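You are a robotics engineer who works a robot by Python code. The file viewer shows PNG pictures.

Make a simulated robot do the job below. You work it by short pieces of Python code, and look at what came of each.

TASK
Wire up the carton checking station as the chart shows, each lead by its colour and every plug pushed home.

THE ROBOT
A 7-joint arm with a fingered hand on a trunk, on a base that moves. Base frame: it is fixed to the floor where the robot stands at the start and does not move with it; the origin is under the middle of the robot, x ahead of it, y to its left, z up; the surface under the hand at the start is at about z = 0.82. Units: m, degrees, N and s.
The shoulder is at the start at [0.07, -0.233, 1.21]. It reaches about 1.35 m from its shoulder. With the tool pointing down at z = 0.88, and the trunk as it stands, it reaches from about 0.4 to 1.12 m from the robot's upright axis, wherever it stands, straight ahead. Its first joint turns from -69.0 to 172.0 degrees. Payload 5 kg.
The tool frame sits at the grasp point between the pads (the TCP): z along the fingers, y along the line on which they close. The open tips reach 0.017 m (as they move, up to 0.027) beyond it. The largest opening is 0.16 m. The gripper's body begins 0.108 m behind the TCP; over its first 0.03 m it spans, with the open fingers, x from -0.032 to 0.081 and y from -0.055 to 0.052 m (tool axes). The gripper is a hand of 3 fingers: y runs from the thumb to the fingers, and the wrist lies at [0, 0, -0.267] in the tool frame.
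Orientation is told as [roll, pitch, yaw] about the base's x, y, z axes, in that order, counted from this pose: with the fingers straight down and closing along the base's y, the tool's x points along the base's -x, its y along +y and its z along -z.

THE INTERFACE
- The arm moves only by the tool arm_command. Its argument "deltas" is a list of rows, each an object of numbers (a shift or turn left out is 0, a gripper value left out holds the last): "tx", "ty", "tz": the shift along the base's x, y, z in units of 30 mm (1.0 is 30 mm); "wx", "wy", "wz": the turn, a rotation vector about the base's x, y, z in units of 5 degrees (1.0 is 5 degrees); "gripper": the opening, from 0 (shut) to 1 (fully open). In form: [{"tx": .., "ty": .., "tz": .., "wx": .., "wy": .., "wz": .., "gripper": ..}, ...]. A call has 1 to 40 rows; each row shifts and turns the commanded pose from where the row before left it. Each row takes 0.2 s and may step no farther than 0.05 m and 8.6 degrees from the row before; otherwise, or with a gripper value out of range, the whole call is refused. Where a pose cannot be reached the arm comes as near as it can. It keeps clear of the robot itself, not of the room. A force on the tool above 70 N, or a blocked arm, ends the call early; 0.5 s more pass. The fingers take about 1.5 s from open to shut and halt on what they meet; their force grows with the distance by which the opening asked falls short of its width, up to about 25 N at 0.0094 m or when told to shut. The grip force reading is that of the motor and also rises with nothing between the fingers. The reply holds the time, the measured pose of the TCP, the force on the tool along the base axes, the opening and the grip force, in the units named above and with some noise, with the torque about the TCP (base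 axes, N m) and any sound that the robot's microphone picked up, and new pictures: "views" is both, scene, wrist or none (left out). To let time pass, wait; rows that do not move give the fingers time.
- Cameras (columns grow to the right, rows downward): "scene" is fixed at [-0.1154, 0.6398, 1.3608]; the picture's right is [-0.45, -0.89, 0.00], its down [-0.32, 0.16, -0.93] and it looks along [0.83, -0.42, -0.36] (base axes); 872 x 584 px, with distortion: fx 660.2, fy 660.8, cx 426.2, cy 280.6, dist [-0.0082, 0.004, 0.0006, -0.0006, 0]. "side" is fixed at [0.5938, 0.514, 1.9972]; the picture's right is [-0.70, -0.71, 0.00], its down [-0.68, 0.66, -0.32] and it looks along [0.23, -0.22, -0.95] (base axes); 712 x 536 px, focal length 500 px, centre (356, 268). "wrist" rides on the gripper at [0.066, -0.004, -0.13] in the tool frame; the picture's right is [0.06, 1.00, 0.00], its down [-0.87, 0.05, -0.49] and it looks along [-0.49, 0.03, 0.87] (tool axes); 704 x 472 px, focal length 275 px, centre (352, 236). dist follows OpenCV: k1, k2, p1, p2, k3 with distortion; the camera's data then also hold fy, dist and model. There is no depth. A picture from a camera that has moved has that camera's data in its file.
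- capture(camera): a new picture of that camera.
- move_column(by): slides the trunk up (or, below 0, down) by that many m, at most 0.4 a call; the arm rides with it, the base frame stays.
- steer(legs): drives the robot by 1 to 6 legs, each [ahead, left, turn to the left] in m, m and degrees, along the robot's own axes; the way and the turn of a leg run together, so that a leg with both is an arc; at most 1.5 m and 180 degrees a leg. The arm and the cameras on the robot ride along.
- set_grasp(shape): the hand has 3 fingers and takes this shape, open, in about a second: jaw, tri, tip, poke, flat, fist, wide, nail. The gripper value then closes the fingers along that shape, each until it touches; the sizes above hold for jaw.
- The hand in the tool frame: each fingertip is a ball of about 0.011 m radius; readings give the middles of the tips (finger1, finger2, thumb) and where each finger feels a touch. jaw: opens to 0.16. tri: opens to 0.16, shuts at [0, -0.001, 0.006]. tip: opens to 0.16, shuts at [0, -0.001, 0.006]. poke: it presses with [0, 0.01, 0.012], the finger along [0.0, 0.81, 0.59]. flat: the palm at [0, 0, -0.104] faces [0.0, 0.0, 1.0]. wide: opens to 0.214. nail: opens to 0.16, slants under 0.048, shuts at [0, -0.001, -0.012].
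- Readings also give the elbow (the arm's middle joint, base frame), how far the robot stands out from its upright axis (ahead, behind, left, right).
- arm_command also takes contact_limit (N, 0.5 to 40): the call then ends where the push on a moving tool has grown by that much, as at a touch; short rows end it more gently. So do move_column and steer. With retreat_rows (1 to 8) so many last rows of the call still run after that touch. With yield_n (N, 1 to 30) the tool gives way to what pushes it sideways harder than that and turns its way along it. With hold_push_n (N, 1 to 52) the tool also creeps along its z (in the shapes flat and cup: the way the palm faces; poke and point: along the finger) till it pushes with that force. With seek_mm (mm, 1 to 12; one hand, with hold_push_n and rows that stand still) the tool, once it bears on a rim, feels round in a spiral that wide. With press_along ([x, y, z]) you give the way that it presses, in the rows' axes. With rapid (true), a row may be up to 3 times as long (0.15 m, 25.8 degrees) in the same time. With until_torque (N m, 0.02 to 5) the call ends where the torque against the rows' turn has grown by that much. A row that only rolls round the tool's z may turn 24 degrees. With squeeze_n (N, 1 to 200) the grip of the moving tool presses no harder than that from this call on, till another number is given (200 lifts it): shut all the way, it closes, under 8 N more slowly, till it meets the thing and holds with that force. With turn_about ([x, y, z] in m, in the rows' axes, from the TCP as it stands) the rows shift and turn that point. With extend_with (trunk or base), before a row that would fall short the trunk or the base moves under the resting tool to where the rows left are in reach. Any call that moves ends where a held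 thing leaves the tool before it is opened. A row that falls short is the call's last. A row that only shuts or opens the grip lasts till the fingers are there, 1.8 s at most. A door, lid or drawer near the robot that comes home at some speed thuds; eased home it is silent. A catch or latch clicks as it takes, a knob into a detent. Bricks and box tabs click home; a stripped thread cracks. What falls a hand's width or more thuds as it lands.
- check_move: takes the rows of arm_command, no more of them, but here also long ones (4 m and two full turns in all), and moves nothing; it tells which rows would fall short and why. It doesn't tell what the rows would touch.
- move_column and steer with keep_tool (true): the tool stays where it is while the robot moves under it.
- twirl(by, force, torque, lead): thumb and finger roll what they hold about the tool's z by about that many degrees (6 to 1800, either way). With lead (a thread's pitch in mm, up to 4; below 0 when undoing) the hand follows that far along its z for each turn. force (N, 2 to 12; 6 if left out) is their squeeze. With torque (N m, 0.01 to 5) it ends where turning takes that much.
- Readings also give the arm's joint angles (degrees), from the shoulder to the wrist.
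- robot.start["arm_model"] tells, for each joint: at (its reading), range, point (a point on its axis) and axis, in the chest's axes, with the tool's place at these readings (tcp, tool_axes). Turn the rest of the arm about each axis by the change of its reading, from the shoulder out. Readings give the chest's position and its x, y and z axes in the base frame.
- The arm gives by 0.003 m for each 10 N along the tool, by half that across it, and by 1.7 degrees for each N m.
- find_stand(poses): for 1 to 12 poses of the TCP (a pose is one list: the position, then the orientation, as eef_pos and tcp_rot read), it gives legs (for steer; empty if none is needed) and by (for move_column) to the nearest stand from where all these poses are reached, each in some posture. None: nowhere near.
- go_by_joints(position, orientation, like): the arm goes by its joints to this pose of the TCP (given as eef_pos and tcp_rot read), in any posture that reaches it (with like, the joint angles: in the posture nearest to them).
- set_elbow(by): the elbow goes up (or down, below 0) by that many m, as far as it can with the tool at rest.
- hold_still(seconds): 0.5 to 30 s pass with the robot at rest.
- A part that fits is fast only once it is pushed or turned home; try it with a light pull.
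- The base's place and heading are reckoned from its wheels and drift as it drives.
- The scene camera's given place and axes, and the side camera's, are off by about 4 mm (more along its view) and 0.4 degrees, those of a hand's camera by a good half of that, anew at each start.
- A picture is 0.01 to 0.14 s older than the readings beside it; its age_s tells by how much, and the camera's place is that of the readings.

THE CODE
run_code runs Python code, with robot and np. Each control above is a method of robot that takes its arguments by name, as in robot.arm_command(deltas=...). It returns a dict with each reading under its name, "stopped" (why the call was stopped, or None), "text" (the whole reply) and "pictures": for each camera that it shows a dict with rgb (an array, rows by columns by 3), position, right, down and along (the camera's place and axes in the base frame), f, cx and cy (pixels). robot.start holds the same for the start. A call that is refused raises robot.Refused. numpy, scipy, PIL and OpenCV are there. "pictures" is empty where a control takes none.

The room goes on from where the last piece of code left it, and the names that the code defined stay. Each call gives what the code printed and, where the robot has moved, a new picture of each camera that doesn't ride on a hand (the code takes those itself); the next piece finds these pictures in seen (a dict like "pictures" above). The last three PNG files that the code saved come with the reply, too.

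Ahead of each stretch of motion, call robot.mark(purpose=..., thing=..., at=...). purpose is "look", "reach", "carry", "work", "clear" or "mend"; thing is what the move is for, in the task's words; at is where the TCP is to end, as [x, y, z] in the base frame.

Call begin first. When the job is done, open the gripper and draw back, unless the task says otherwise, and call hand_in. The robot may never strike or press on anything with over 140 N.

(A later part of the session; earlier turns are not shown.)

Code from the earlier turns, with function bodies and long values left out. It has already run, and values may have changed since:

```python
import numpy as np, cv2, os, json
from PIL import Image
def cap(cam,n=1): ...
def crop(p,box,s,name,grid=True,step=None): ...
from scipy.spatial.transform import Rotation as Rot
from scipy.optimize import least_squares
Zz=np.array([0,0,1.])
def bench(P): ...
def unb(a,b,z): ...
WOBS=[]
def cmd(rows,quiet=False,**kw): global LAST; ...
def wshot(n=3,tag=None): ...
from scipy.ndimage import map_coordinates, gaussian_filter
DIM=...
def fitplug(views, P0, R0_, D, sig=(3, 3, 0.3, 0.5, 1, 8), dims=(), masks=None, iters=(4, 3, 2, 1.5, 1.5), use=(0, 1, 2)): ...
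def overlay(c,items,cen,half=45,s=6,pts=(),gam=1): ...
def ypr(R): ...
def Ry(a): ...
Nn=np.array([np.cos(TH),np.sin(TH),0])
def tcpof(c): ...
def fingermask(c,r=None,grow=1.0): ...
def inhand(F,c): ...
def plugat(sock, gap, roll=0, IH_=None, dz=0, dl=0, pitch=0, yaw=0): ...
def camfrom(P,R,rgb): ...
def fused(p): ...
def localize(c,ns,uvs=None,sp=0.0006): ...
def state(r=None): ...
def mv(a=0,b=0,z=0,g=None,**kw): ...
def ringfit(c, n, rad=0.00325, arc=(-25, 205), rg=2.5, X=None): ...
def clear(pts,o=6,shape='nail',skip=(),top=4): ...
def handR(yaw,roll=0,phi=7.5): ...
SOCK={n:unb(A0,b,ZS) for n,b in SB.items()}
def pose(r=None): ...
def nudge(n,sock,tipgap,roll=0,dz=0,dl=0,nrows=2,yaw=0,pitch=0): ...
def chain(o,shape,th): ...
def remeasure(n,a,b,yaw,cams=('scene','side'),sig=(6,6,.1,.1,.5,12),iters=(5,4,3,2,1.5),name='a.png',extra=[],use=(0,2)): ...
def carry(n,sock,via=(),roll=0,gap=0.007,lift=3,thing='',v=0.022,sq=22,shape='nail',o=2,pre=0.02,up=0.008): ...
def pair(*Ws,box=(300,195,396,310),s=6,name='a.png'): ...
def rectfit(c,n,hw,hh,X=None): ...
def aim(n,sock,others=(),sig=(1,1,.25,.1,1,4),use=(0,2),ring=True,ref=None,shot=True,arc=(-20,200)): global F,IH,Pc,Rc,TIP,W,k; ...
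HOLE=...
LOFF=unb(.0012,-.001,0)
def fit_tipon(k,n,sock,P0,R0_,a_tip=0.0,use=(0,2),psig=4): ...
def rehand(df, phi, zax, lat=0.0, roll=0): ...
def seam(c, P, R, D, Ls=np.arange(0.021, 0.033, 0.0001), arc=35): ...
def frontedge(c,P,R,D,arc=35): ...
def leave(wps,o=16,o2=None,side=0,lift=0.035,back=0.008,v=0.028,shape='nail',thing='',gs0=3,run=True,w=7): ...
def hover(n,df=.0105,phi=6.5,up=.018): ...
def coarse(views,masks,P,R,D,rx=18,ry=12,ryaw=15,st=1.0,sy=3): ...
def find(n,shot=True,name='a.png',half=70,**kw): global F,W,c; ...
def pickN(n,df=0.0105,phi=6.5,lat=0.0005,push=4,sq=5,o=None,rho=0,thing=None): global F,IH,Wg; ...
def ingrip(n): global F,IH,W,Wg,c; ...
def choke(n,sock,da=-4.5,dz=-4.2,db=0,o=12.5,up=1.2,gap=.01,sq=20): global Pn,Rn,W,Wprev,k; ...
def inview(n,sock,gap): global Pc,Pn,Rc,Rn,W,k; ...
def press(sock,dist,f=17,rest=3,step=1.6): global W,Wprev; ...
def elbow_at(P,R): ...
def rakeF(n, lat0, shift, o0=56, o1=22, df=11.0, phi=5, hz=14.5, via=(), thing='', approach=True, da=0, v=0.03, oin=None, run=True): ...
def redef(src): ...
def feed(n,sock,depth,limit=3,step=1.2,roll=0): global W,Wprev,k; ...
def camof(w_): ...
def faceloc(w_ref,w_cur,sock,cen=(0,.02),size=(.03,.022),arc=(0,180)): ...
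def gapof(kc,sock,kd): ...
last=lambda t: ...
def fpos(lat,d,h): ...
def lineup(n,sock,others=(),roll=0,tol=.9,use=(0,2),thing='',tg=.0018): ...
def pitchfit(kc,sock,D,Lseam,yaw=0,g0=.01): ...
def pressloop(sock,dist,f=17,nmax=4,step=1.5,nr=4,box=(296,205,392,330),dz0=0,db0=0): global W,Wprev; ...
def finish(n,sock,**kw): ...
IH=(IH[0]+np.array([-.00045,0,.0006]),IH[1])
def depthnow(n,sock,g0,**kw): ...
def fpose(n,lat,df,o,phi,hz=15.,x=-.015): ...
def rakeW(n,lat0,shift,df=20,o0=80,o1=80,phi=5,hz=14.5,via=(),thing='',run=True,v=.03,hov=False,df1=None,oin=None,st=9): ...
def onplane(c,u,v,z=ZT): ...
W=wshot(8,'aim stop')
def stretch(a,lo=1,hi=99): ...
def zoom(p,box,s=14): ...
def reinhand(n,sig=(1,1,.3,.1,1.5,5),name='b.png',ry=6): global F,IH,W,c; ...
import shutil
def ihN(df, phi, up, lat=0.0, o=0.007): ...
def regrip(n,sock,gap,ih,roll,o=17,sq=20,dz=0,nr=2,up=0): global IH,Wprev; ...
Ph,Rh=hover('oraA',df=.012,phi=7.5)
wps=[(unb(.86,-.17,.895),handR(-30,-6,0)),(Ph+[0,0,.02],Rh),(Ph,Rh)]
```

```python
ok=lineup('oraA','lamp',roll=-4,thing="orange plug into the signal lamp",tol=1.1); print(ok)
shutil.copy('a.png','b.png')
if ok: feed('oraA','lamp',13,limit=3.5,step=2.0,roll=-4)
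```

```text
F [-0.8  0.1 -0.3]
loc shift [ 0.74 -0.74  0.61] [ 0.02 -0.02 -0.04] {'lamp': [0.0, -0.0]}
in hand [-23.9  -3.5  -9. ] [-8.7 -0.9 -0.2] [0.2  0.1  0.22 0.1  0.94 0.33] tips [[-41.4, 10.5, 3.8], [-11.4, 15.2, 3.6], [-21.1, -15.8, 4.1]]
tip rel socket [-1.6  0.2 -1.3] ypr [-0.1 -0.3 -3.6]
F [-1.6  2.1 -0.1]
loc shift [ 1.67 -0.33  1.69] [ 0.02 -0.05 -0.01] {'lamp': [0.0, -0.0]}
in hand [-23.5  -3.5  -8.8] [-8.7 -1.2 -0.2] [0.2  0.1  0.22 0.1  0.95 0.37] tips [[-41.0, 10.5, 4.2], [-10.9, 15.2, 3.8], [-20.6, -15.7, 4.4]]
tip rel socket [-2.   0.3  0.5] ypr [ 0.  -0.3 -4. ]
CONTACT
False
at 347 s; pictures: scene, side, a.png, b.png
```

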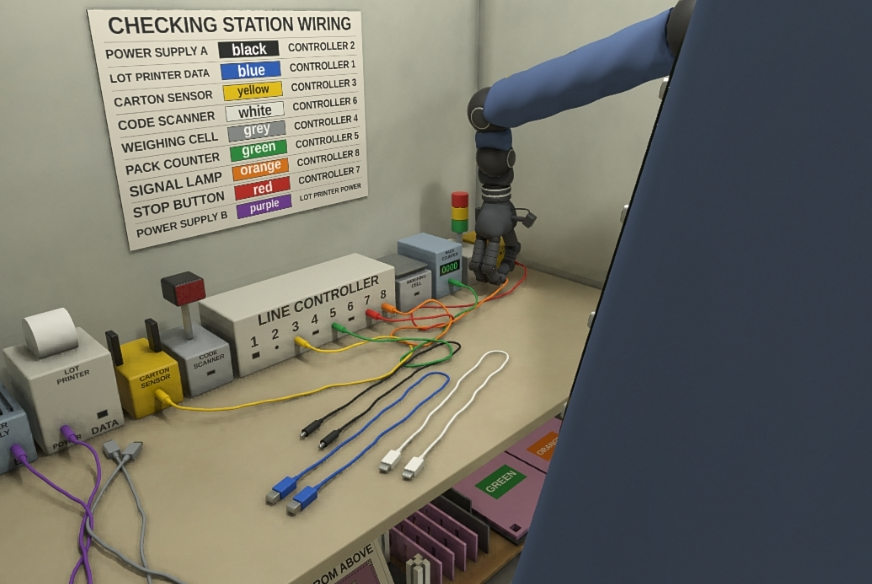

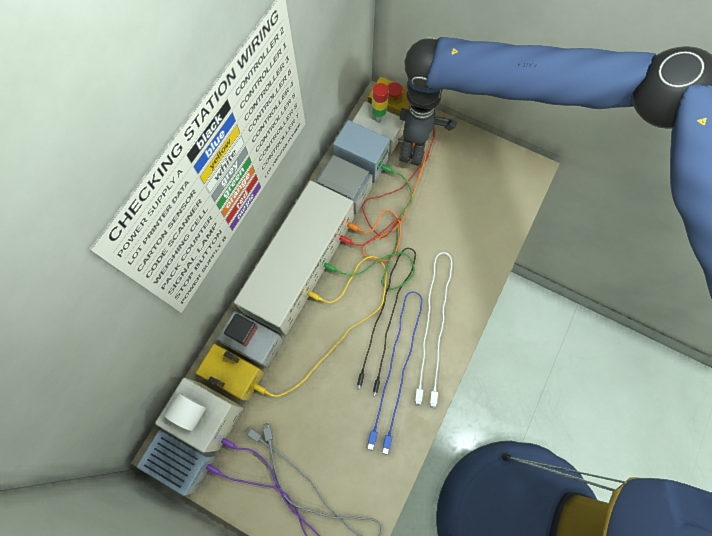

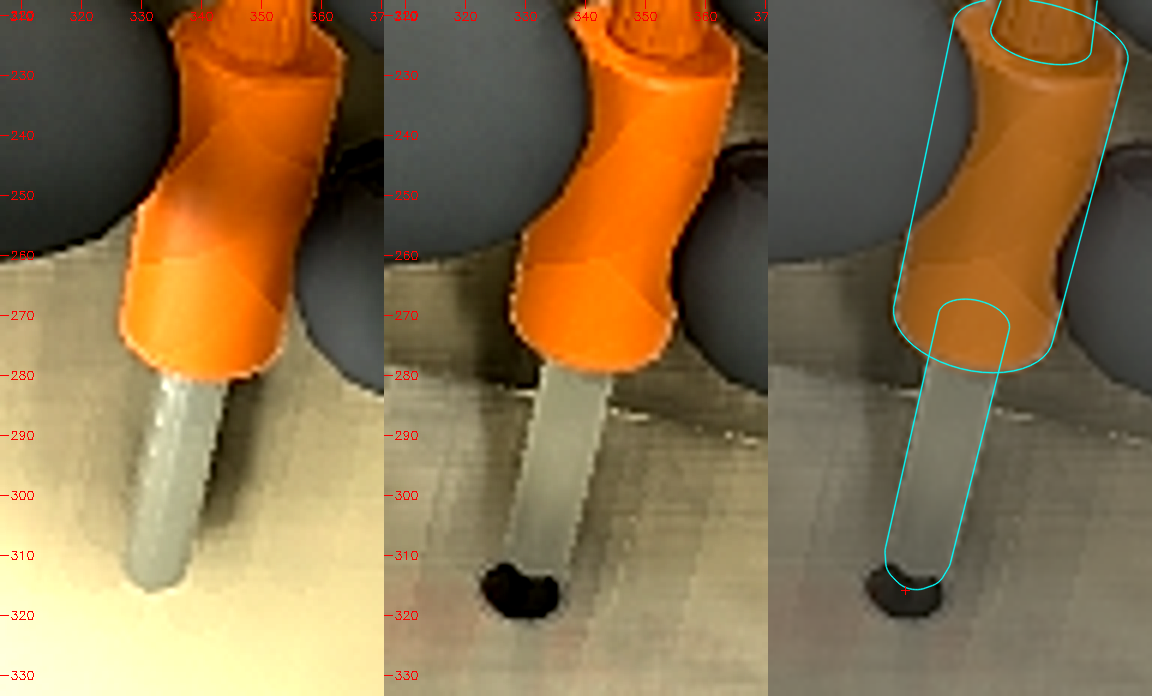

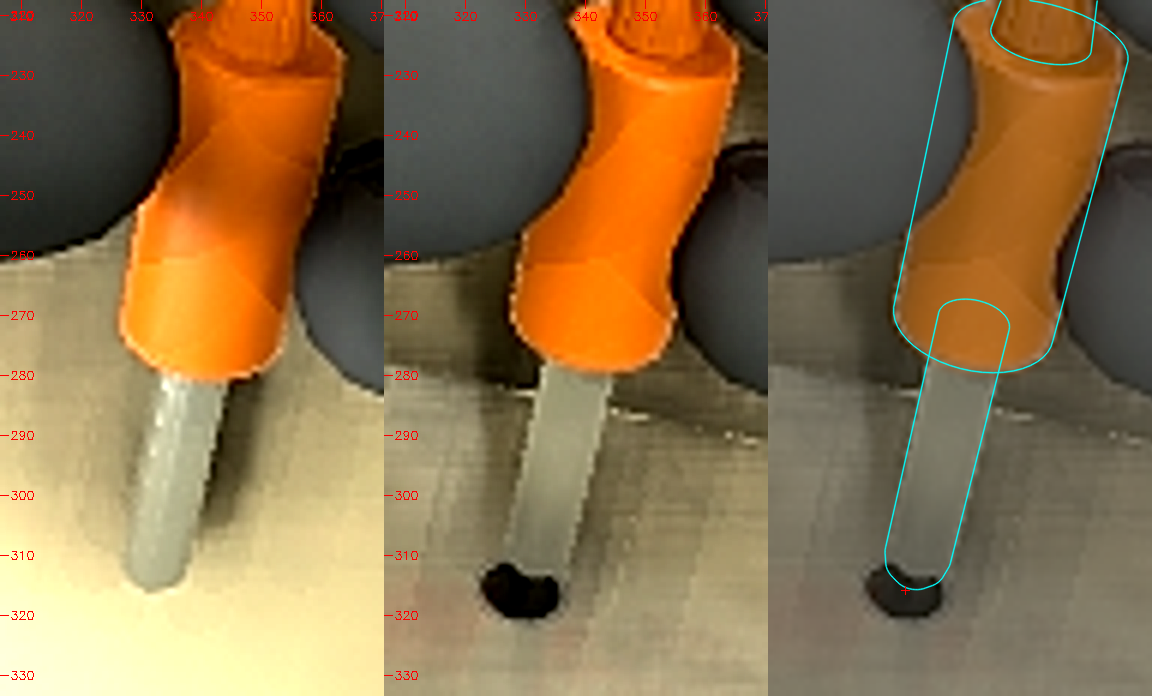

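```python
s1=cap('scene',6); s2=cap('side',6)
Image.fromarray(crop(s2,(320,130,470,310),8,None)).save('s2.png')
Image.fromarray(crop(s1,(350,250,550,380),7,None)).save('s1.png')
Image.fromarray(W['rgb']).resize((1408,944),Image.BICUBIC).save('w.png')
```

```text
at 347 s; pictures: s2.png, s1.png, w.png
```

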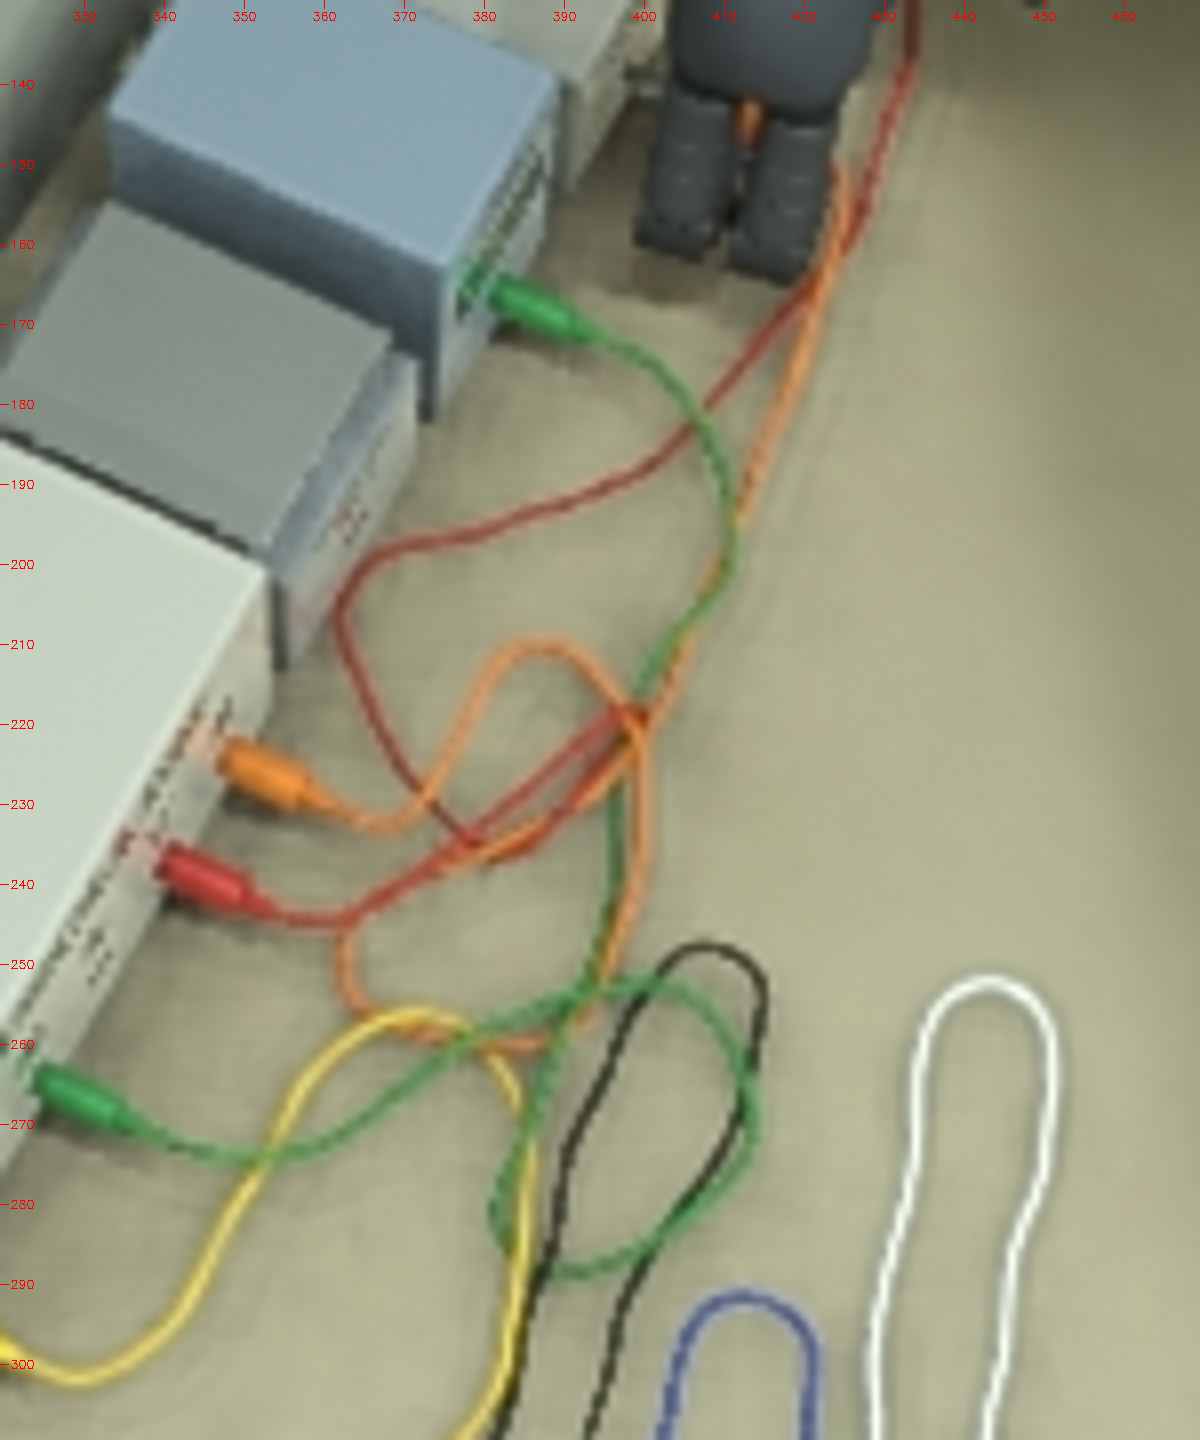

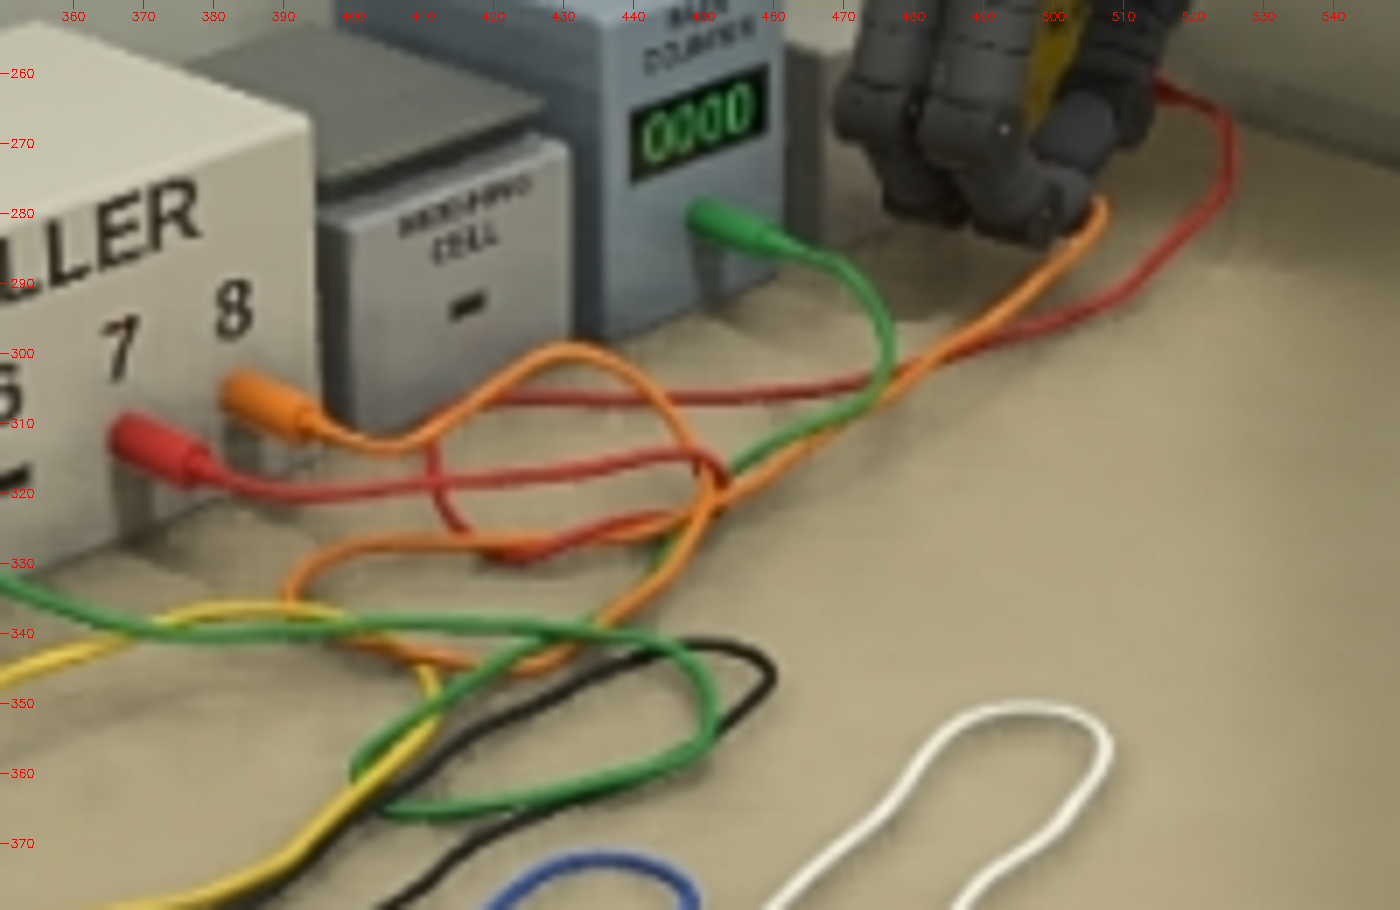

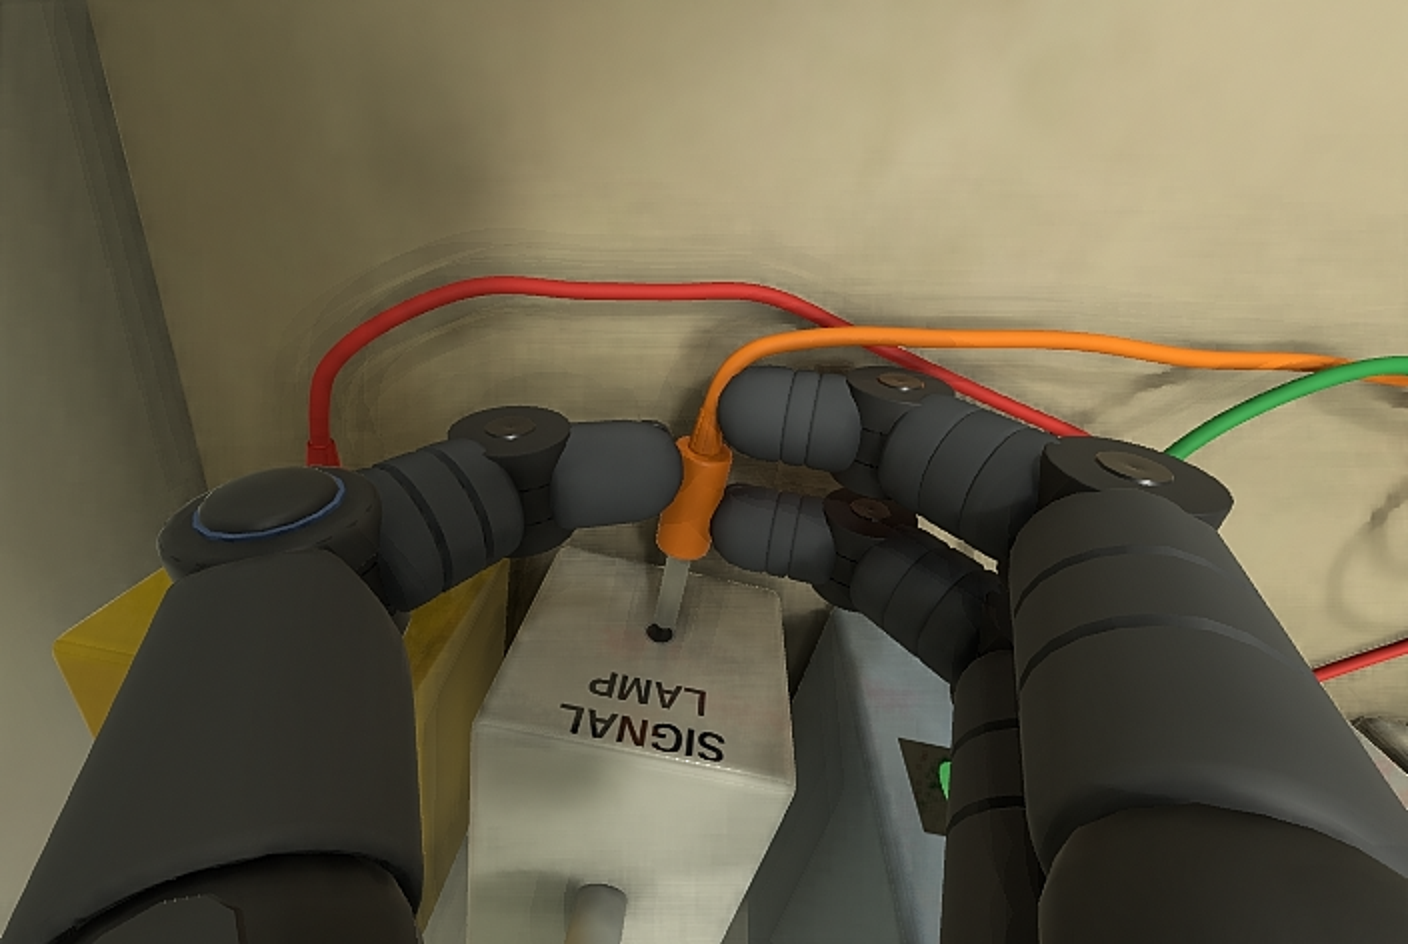

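```python
feed('oraA','lamp',12,limit=3.5,step=2.0,roll=-4)
```

```text
t 348.3 pos [0.9944, -0.1068, 0.842] rot [-3.8, 2.0, 26.4] F [-0.3, 0.6, 0.1] open 0.0062 grip 7.0 stop stopped in row 3: the force on the tool changed by as much as was asked; the commanded pose now lies on the row's line, as far along as the tool got
   err mm [-10.9  -1.3   1.1] deg [-0.3  0.  -0.1] q [100.6, 65.6, -125.3, 67.9, -69.6, 9.4, 3.0] elb [ 0.51 -0.37  1.36]
   F bench [-0.1  0.7  0.1] mean None touch [[0.0137, 0.004, -0.0085], [-0.0142, 0.0042, -0.0087], [-0.0013, -0.0066, -0.0108]] | []
moved [ 3.1 -1.5  0.9] depth 1.1
at 348 s; pictures: scene, side, a.png
```

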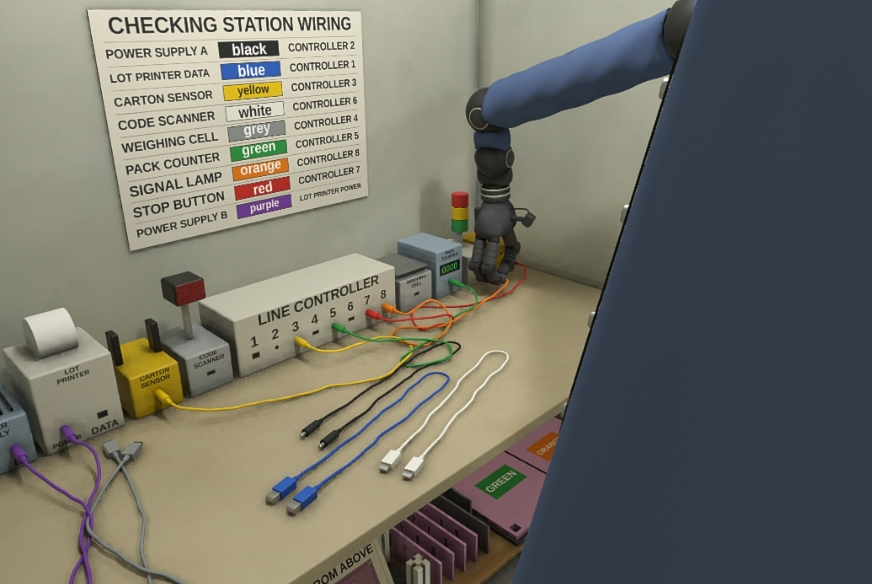

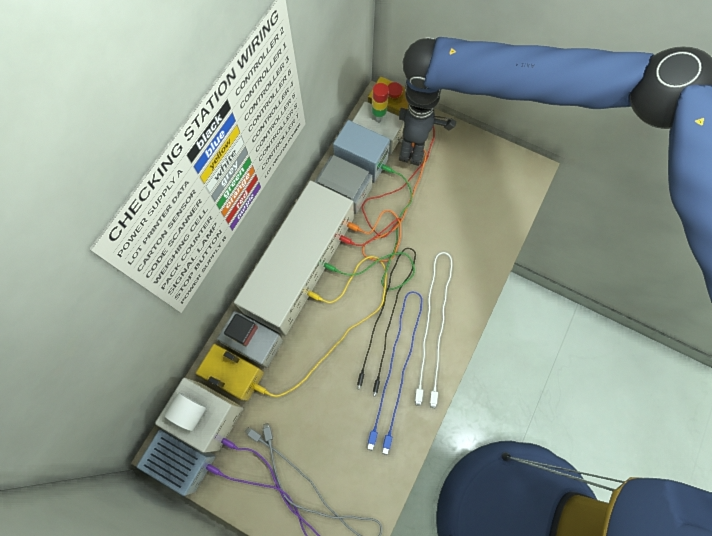

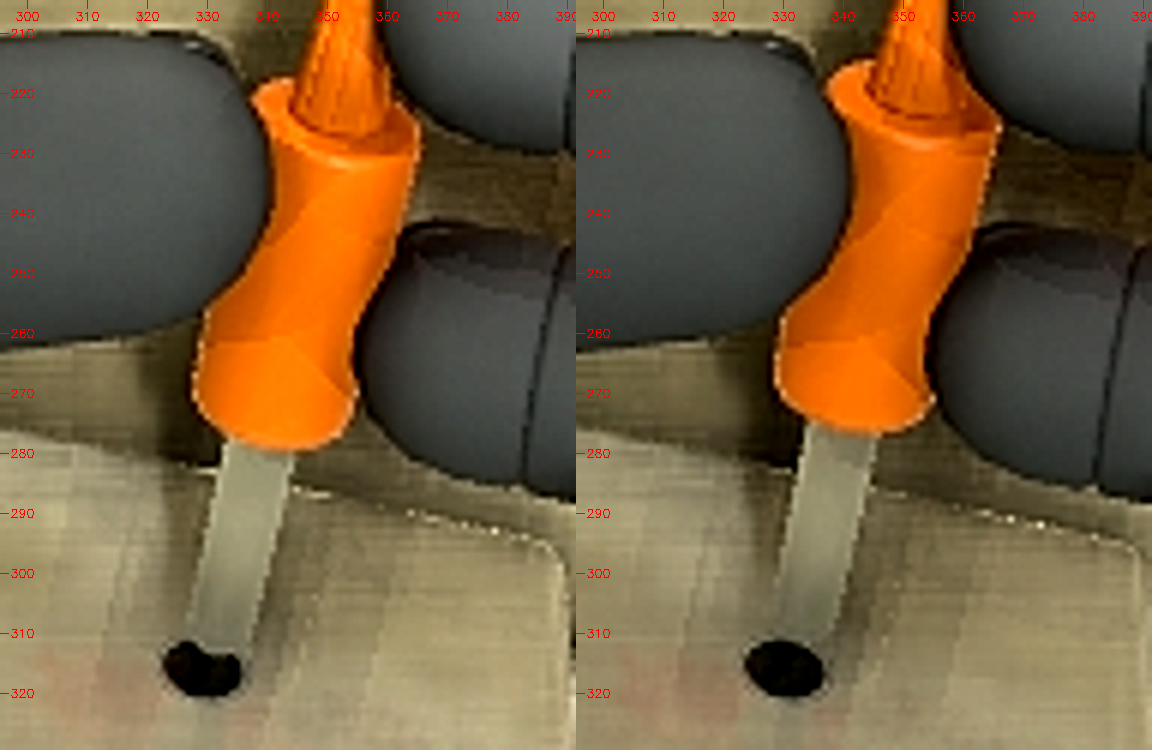

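```python
W=wshot(10,'touch lamp')
A=[p for p in WOBS if p.get('tag')=='aim lamp']
Image.fromarray(np.hstack([zoom(p,(314,292,350,334),11) for p in A[-3:]+[W]])).save('b.png')
for p in A[-3:]+[W]:
    kk=fused(p); kk=camfrom(*tcpof(kk),p['rgb']); kk.p=kk.p+LOFF
    print(bench(tcpof(kk)[0]).round(4),bench(pose(p['r'])[0]).round(4),kk.proj(SOCK['lamp']).round(2),ringfit(kk,'lamp',rad=HOLE['lamp'],arc=(-5,185)))
```

```text
[ 0.9086 -0.4049  0.8426] [ 0.9067 -0.4036  0.8416] [334.82 322.92] [336.31778593 321.9171581 ]
[ 0.9122 -0.4024  0.8408] [ 0.9113 -0.4013  0.8401] [328.02 320.09] [329.76656792 318.58804362]
[ 0.9112 -0.4028  0.8418] [ 0.9095 -0.401   0.8411] [328.48 320.6 ] [329.97740159 316.34786268]
[ 0.9135 -0.404   0.8421] [ 0.9126 -0.4025  0.842 ] [331.14 317.97] [330.8906586  316.46661434]
at 348 s; pictures: b.png
```

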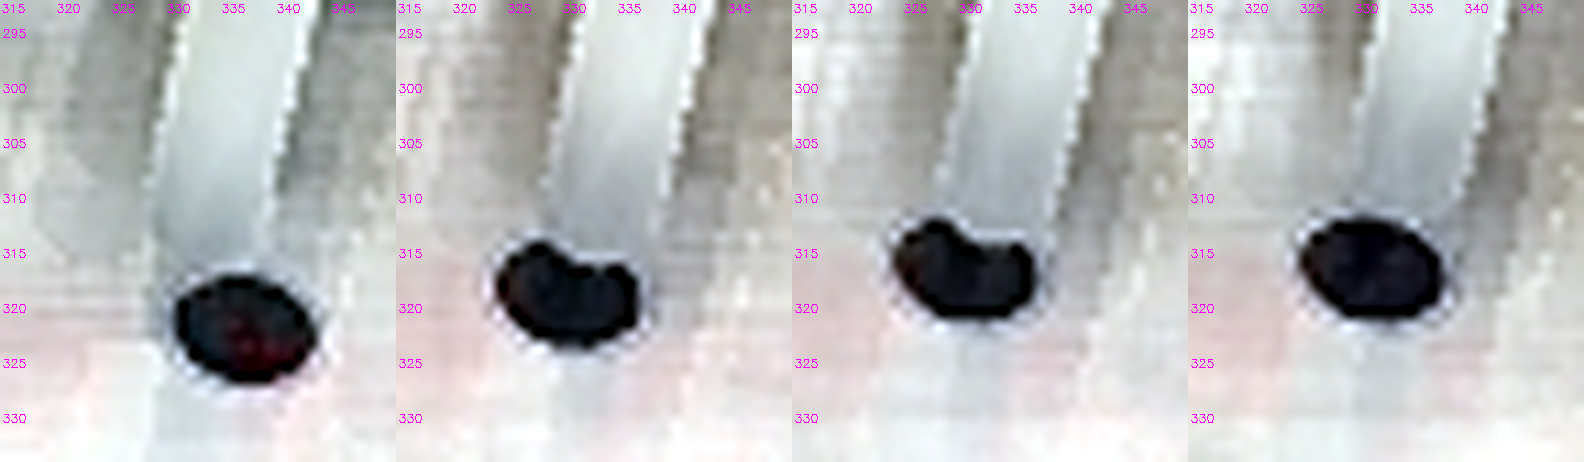

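```python
k=fused(W); k=camfrom(*tcpof(k),W['rgb']); k.p=k.p+LOFF
k=localize(k,['lamp'],{'lamp':ringfit(k,'lamp',rad=HOLE['lamp'],arc=(0,350))}); Pc,Rc=tcpof(k)
F0=fitplug([k],Pc+Rc@(IH[0]+[.0018,0,0]),Rc@IH[1],DIM['ora'],sig=(1.5,.5,.3,.1,3,3),masks=[fingermask(k)],use=(0,1,2),iters=(3,2,1.5,1.5))
print('free fit',(inhand(F0,k)[0]*1000).round(1),ypr(F0['R']).round(1),F0['sd'],(bench(F0['P']+F0['R'][:,0]*.0303-SOCK['lamp'])*1000).round(1))
for at in(0,-.001):
    F1=fit_tipon(k,'oraA','lamp',F0['P'],F0['R'],a_tip=at,use=(0,1,2))
    print(at,(inhand(F1,k)[0]*1000).round(1),ypr(F1['R']).round(1),round(F1['med'],2),F1['n'],(bench(F1['P']+F1['R'][:,0]*.0303-SOCK['lamp'])*1000).round(1))
cen=F0['P']+F0['R'][:,0]*.003
Image.fromarray(np.hstack([overlay(k,[(Fx['P'],Fx['R'],DIM['ora'])],cen,58,8,pts=[SOCK['lamp']],gam=.8)[:,26*8:-26*8] for Fx in(F0,F1)])).save('a.png')
s1=cap('scene',8); s2=cap('side',8)
Image.fromarray(np.hstack([crop(s2,(385,112,425,152),16,None),crop(s1,(465,245,505,285),16,None)])).save('s2.png')
```

```text
loc shift [0.52 0.29 0.53] [ 0.01 -0.02  0.02] {'lamp': [-0.0, -0.0]}
free fit [-21.7  -3.   -8.7] [ 1.1  1.6 -4.3] [0.22 0.06 0.27 0.1  0.55 0.17] [-2.6  0.6 -1.6]
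0 [-24.5  -3.   -5.4] [ 0.8 -0.1  0. ] 0.23 114 [ 0.   0.6 -4.1]
-0.001 [-23.4  -3.   -6.7] [ 0.8 -0.6 -0. ] 0.19 111 [-1.   0.6 -2.4]
at 348 s; pictures: a.png, s2.png
```

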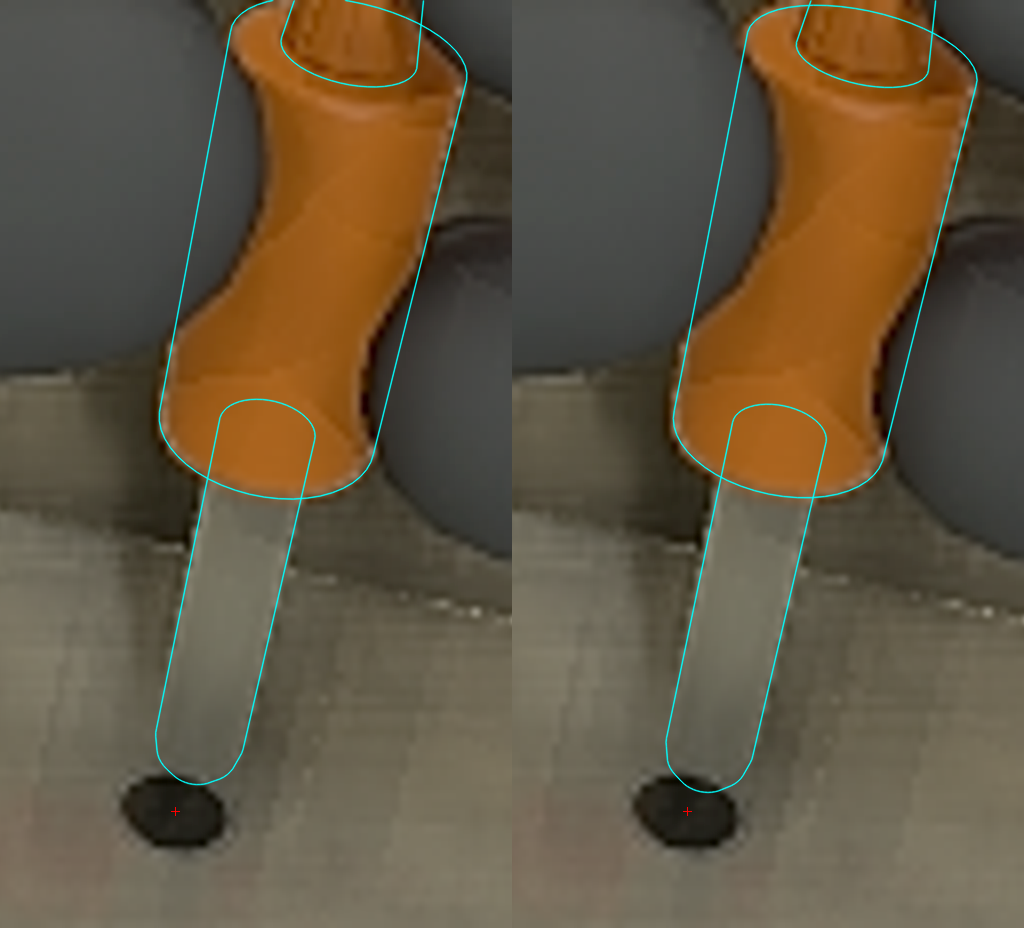

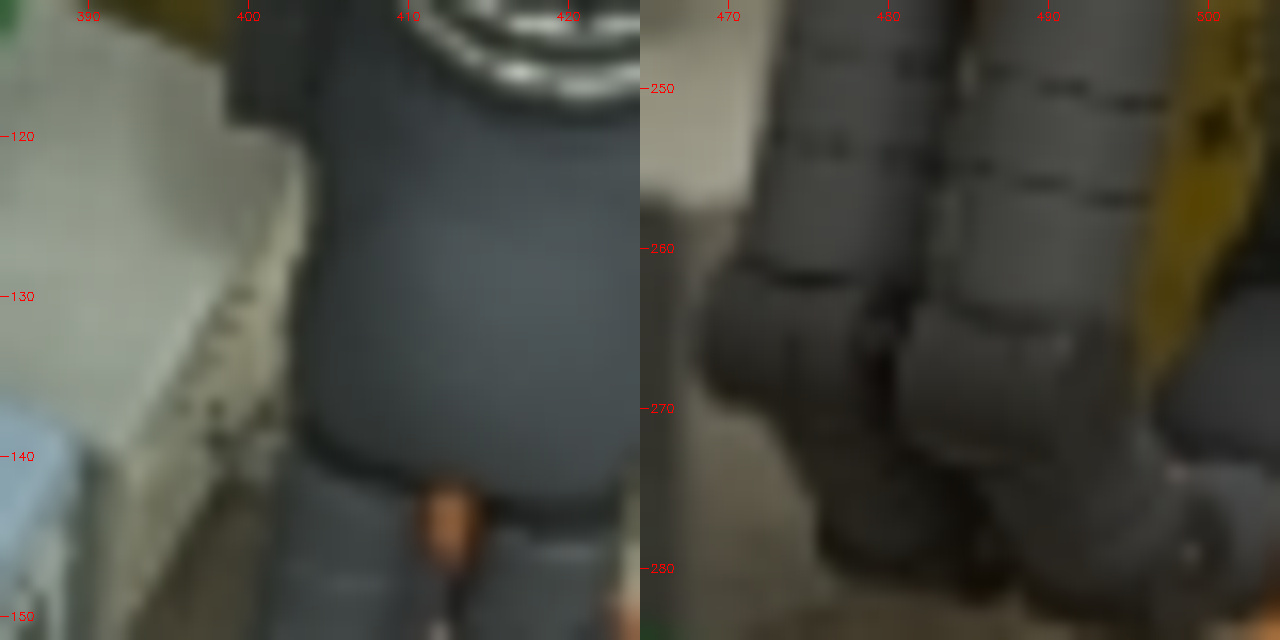

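```python
Rp=F0['R']@Ry(.6); Pp=F0['P']+F0['R'][:,0]*(-.018)+Rp[:,0]*.018
IH=inhand(dict(P=Pp,R=Rp),k); tip=Pp+Rp[:,0]*.0303
ray=(SOCK['lamp']-k.p); ray=ray/(ray@Nn); dsh=ray*((SOCK['lamp']-tip)@Nn-.0003); k.p=k.p+dsh; Pc,Rc=tcpof(k)
TIP=bench(tip+dsh-SOCK['lamp'])*1000; print(TIP.round(1),bench(dsh).round(4),ypr(Rp).round(1))
robot.mark(purpose='mend',thing='line the orange pin up with the signal lamp socket',at=plugat('lamp',.032,roll=-4)[0].tolist())
Wprev=W; Ps=pose()[0]
rows=nudge('oraA','lamp',.0016,roll=-4,nrows=1)
r=cmd([mv(-1.3),dict(rows[0],tx=rows[0]['tx']-mv(-1.3)['tx'],ty=rows[0]['ty']-mv(-1.3)['ty'])]); state()
W=wshot(8,'aim lamp'); print('moved',(bench(pose()[0]-Ps)*1000).round(1))
Image.fromarray(np.hstack([zoom(p,(314,268,356,334),11) for p in (Wprev,W)])).save('b.png')
```

```text
[-0.3  0.6 -4.5] [ 0.0023  0.0001 -0.0024] [ 1.   2.2 -4.3]
t 349.2 pos [0.9925, -0.1059, 0.8445] rot [-3.7, -0.3, 25.3] F [-0.9, 0.5, 0.1] open 0.0062 grip 6.8 stop None
   err mm [-4.3  2.2  1.8] deg [ 0.1  0.1 -0.1] q [101.1, 67.6, -124.4, 70.3, -68.2, 7.7, 4.7] elb [ 0.5  -0.38  1.36]
   F bench [-0.7  0.8  0.1] mean None touch [[0.0139, 0.0039, -0.008], [-0.0139, 0.0039, -0.0094], [-0.001, -0.0067, -0.01]] | []
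moved [-1.5  1.4  2.5]
at 349 s; pictures: scene, side, b.png
```

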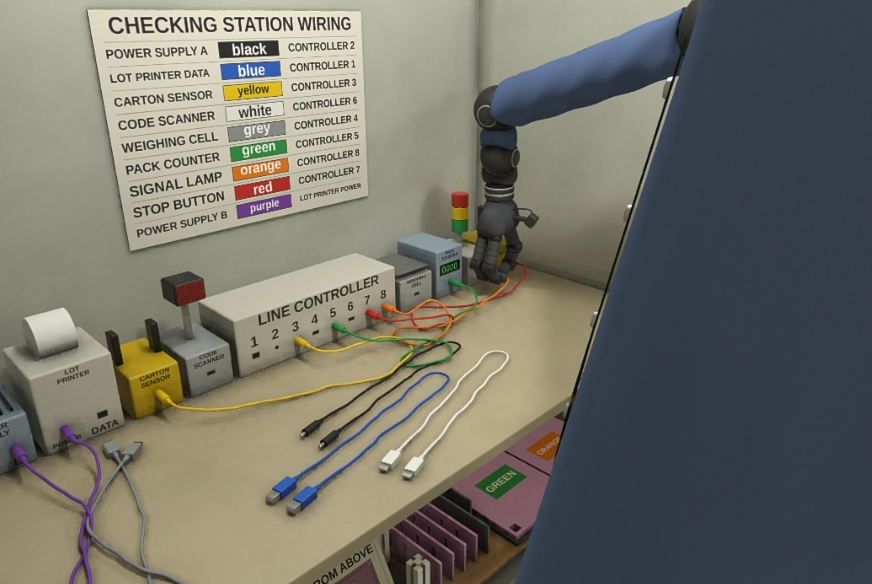

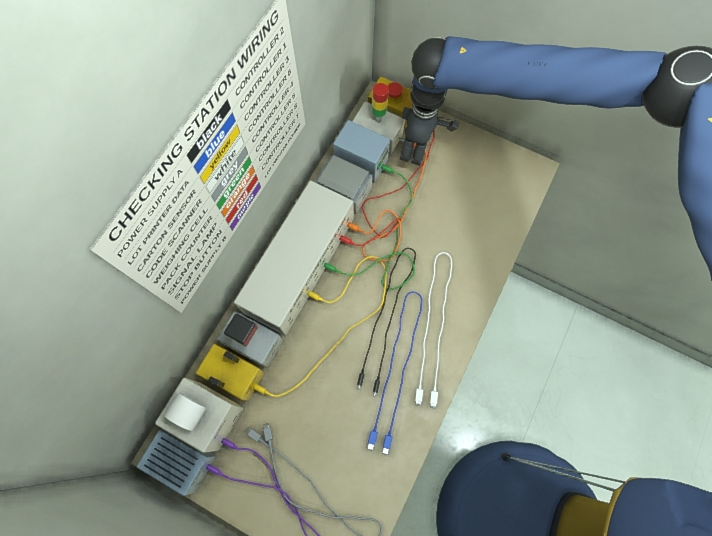

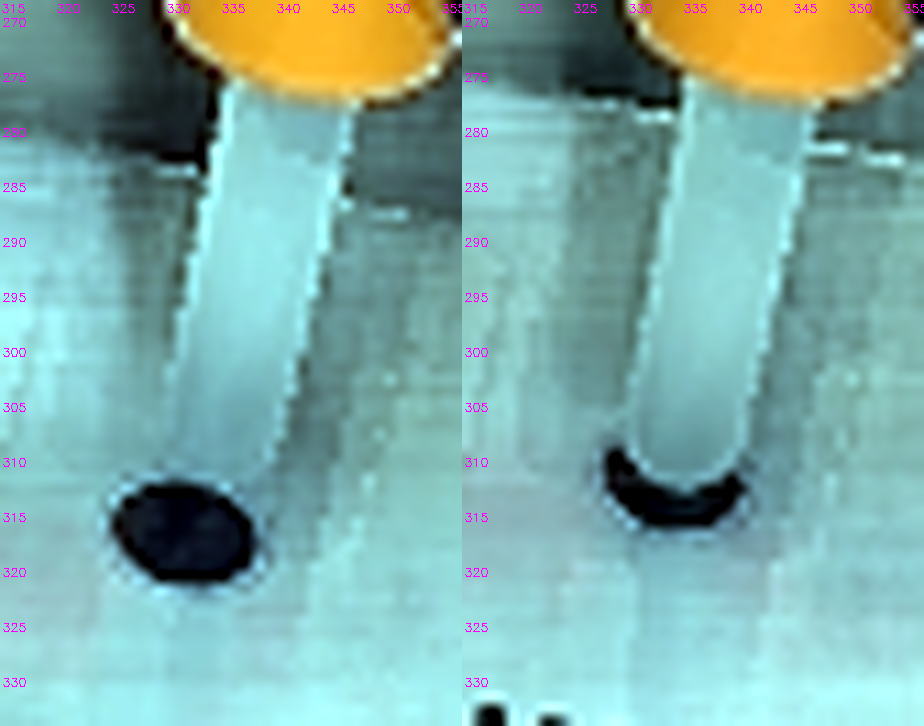

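```python
ps=[robot.capture(camera='wrist')['pictures']['wrist']['position'] for _ in range(4)]; print(np.round(ps,4))
def relpose(w0,k0,w1,k1,planes,dbg=False):
    # refine camera k1 by patches on known planes seen from k0
    g=lambda w:cv2.cvtColor(w['rgb'],cv2.COLOR_RGB2GRAY).astype(np.float32)
    G0,G1=g(w0),g(w1); X=[];U=[]
    for (u,v,pl) in planes:
        P=k0.onplane(np.array([u,v],float),*pl); h=9
        yy,xx=np.mgrid[-h:h+1,-h:h+1]; uv=np.stack([xx+u,yy+v],-1).reshape(-1,2).astype(float)
        Q=np.array([k0.onplane(q,*pl) for q in uv]); A=cv2.remap(G0,*(uv-.5).T.astype(np.float32).reshape(2,2*h+1,-1),cv2.INTER_CUBIC); u1=k1.proj(Q)
        nz=lambda a:(a-a.mean())/a.std()
        f=lambda d:(nz(cv2.remap(gaussian_filter(G1,.6),*(u1+d-.5).T.astype(np.float32).reshape(2,2*h+1,-1),cv2.INTER_CUBIC))-nz(gaussian_filter(A,.6))).ravel()
        best=min(((np.sum(f(np.array([dx,dy]))**2),dx,dy) for dx in np.arange(-4,4.1,1) for dy in np.arange(-5,5.1,1)))
        best=min(((np.sum(f(np.array([dx,dy]))**2),dx,dy) for dx in best[1]+np.arange(-.75,.8,.125) for dy in best[2]+np.arange(-.75,.8,.125)))
        X.append(P);U.append(k1.proj(P)+best[1:])
        if dbg: print(u,v,np.round(best,2))
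    X=np.array(X);U=np.array(U); P,R=tcpof(k1)
    mk=lambda x:camfrom(P+x[:3],Rot.from_rotvec(x[3:]).as_matrix()@R,k1.rgb)
    so=least_squares(lambda x:np.r_[x[:3]/.002,x[3:]/np.radians(.25),((mk(x).proj(X)-U)/.15).ravel()],np.zeros(6),x_scale=1e-3,loss='soft_l1')
    sd=np.sqrt(np.diag(np.linalg.inv(so.jac.T@so.jac)))
    print('rel shift',(bench(so.x[:3])*1000).round(2),np.degrees(so.x[3:]).round(2),'sd',(sd[:3]*1000).round(2),'res',np.abs(mk(so.x).proj(X)-U).max(1).round(1)); return mk(so.x)
Image.fromarray(np.hstack([crop(p,(220,260,440,472),3,None) for p in(Wprev,W)])).save('a.png')
```

```text
[[ 0.931  -0.1309  0.9746]
 [ 0.931  -0.1309  0.9746]
 [ 0.931  -0.1309  0.9746]
 [ 0.931  -0.1309  0.9746]]
at 349 s; pictures: a.png
```

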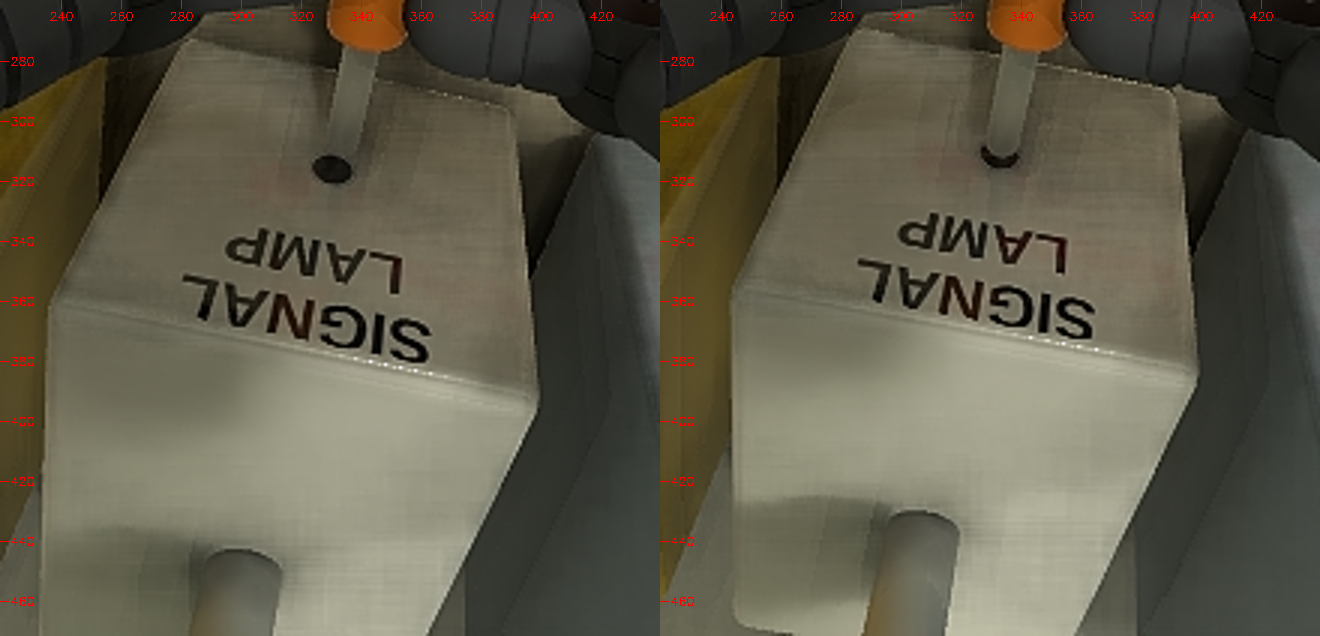

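```python
k0=k.copy() if hasattr(k,'copy') else k
k1=camof(W); k1.p=k1.p+dsh
FACE=(SOCK['lamp'],Nn)
pts=[(u,v,FACE) for u,v in((303,342),(322,345),(336,348),(349,350),(290,358),(303,362),(318,365),(334,368),(355,372),(284,276),(388,298),(397,393),(240,361))]
k1=relpose(Wprev,k0,W,k1,pts,dbg=True)
P1,R1=tcpof(k1); tip1=P1+R1@(IH[0]+IH[1][:,0]*.0303); print('tip',(bench(tip1-SOCK['lamp'])*1000).round(1),ypr(R1@IH[1]).round(1),k1.proj(SOCK['lamp']),ringfit(k1,'lamp',rad=HOLE['lamp'],arc=(10,170)))
```

```text
303 342 [14.83  2.5  -1.88]
322 345 [ 9.69  2.38 -1.75]
336 348 [ 8.29  2.25 -1.75]
349 350 [10.15  2.12 -1.75]
290 358 [10.41  2.75 -2.  ]
303 362 [ 9.85  2.62 -2.12]
318 365 [10.99  2.5  -2.  ]
334 368 [11.25  2.38 -2.  ]
355 372 [11.    2.25 -2.  ]
284 276 [35.58  1.88 -0.25]
388 298 [379.13   1.     5.25]
397 393 [ 1.98  2.   -2.12]
240 361 [20.61  3.38 -2.25]
rel shift [-0.36 -1.2   1.88] [-0.17  0.68  0.23] sd [0.12 0.14 0.14] res [0.2 0.2 0.2 0.2 0.  0.1 0.1 0.1 0.  0.1 5.4 0.2 0.1]
tip [-2.1 -0.2  1.1] [ 0.1  0.6 -3.8] [333.04156863 311.89570842] [333.29156863 311.39570842]
at 349 s; pictures: none, as the robot has not moved
```

```python
k=k1; k.p=k.p+Zz*.0003; Pc,Rc=tcpof(k); TIP=bench(Pc+Rc@(IH[0]+IH[1][:,0]*.0303)-SOCK['lamp'])*1000; print(TIP)
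robot.mark(purpose='work',thing='orange plug into the signal lamp',at=plugat('lamp',0,roll=-4)[0].tolist())
feed('oraA','lamp',12,limit=3,step=1.7,roll=-4)
```

```text
[-2.07652597 -0.16371486  1.39627067]
t 351.7 pos [1.0028, -0.1034, 0.8425] rot [-3.6, -1.1, 25.3] F [-1.3, 0.0, 0.9] open 0.0062 grip 7.1 stop stopped in row 9: the force on the tool changed by as much as was asked; the commanded pose now lies on the row's line, as far along as the tool got
   err mm [-3.6 -1.  -0.1] deg [ 0.4 -0.1  0.1] q [100.3, 66.8, -123.9, 69.0, -67.4, 8.1, 4.5] elb [ 0.5  -0.38  1.36]
   F bench [-1.2  0.4  0.9] mean None touch [[0.0141, 0.004, -0.0077], [-0.0141, 0.0038, -0.0106], [-0.0006, -0.0067, -0.0101]] | []
moved [10.6 -0.8 -2. ] depth 8.5
at 352 s; pictures: scene, side, a.png
```

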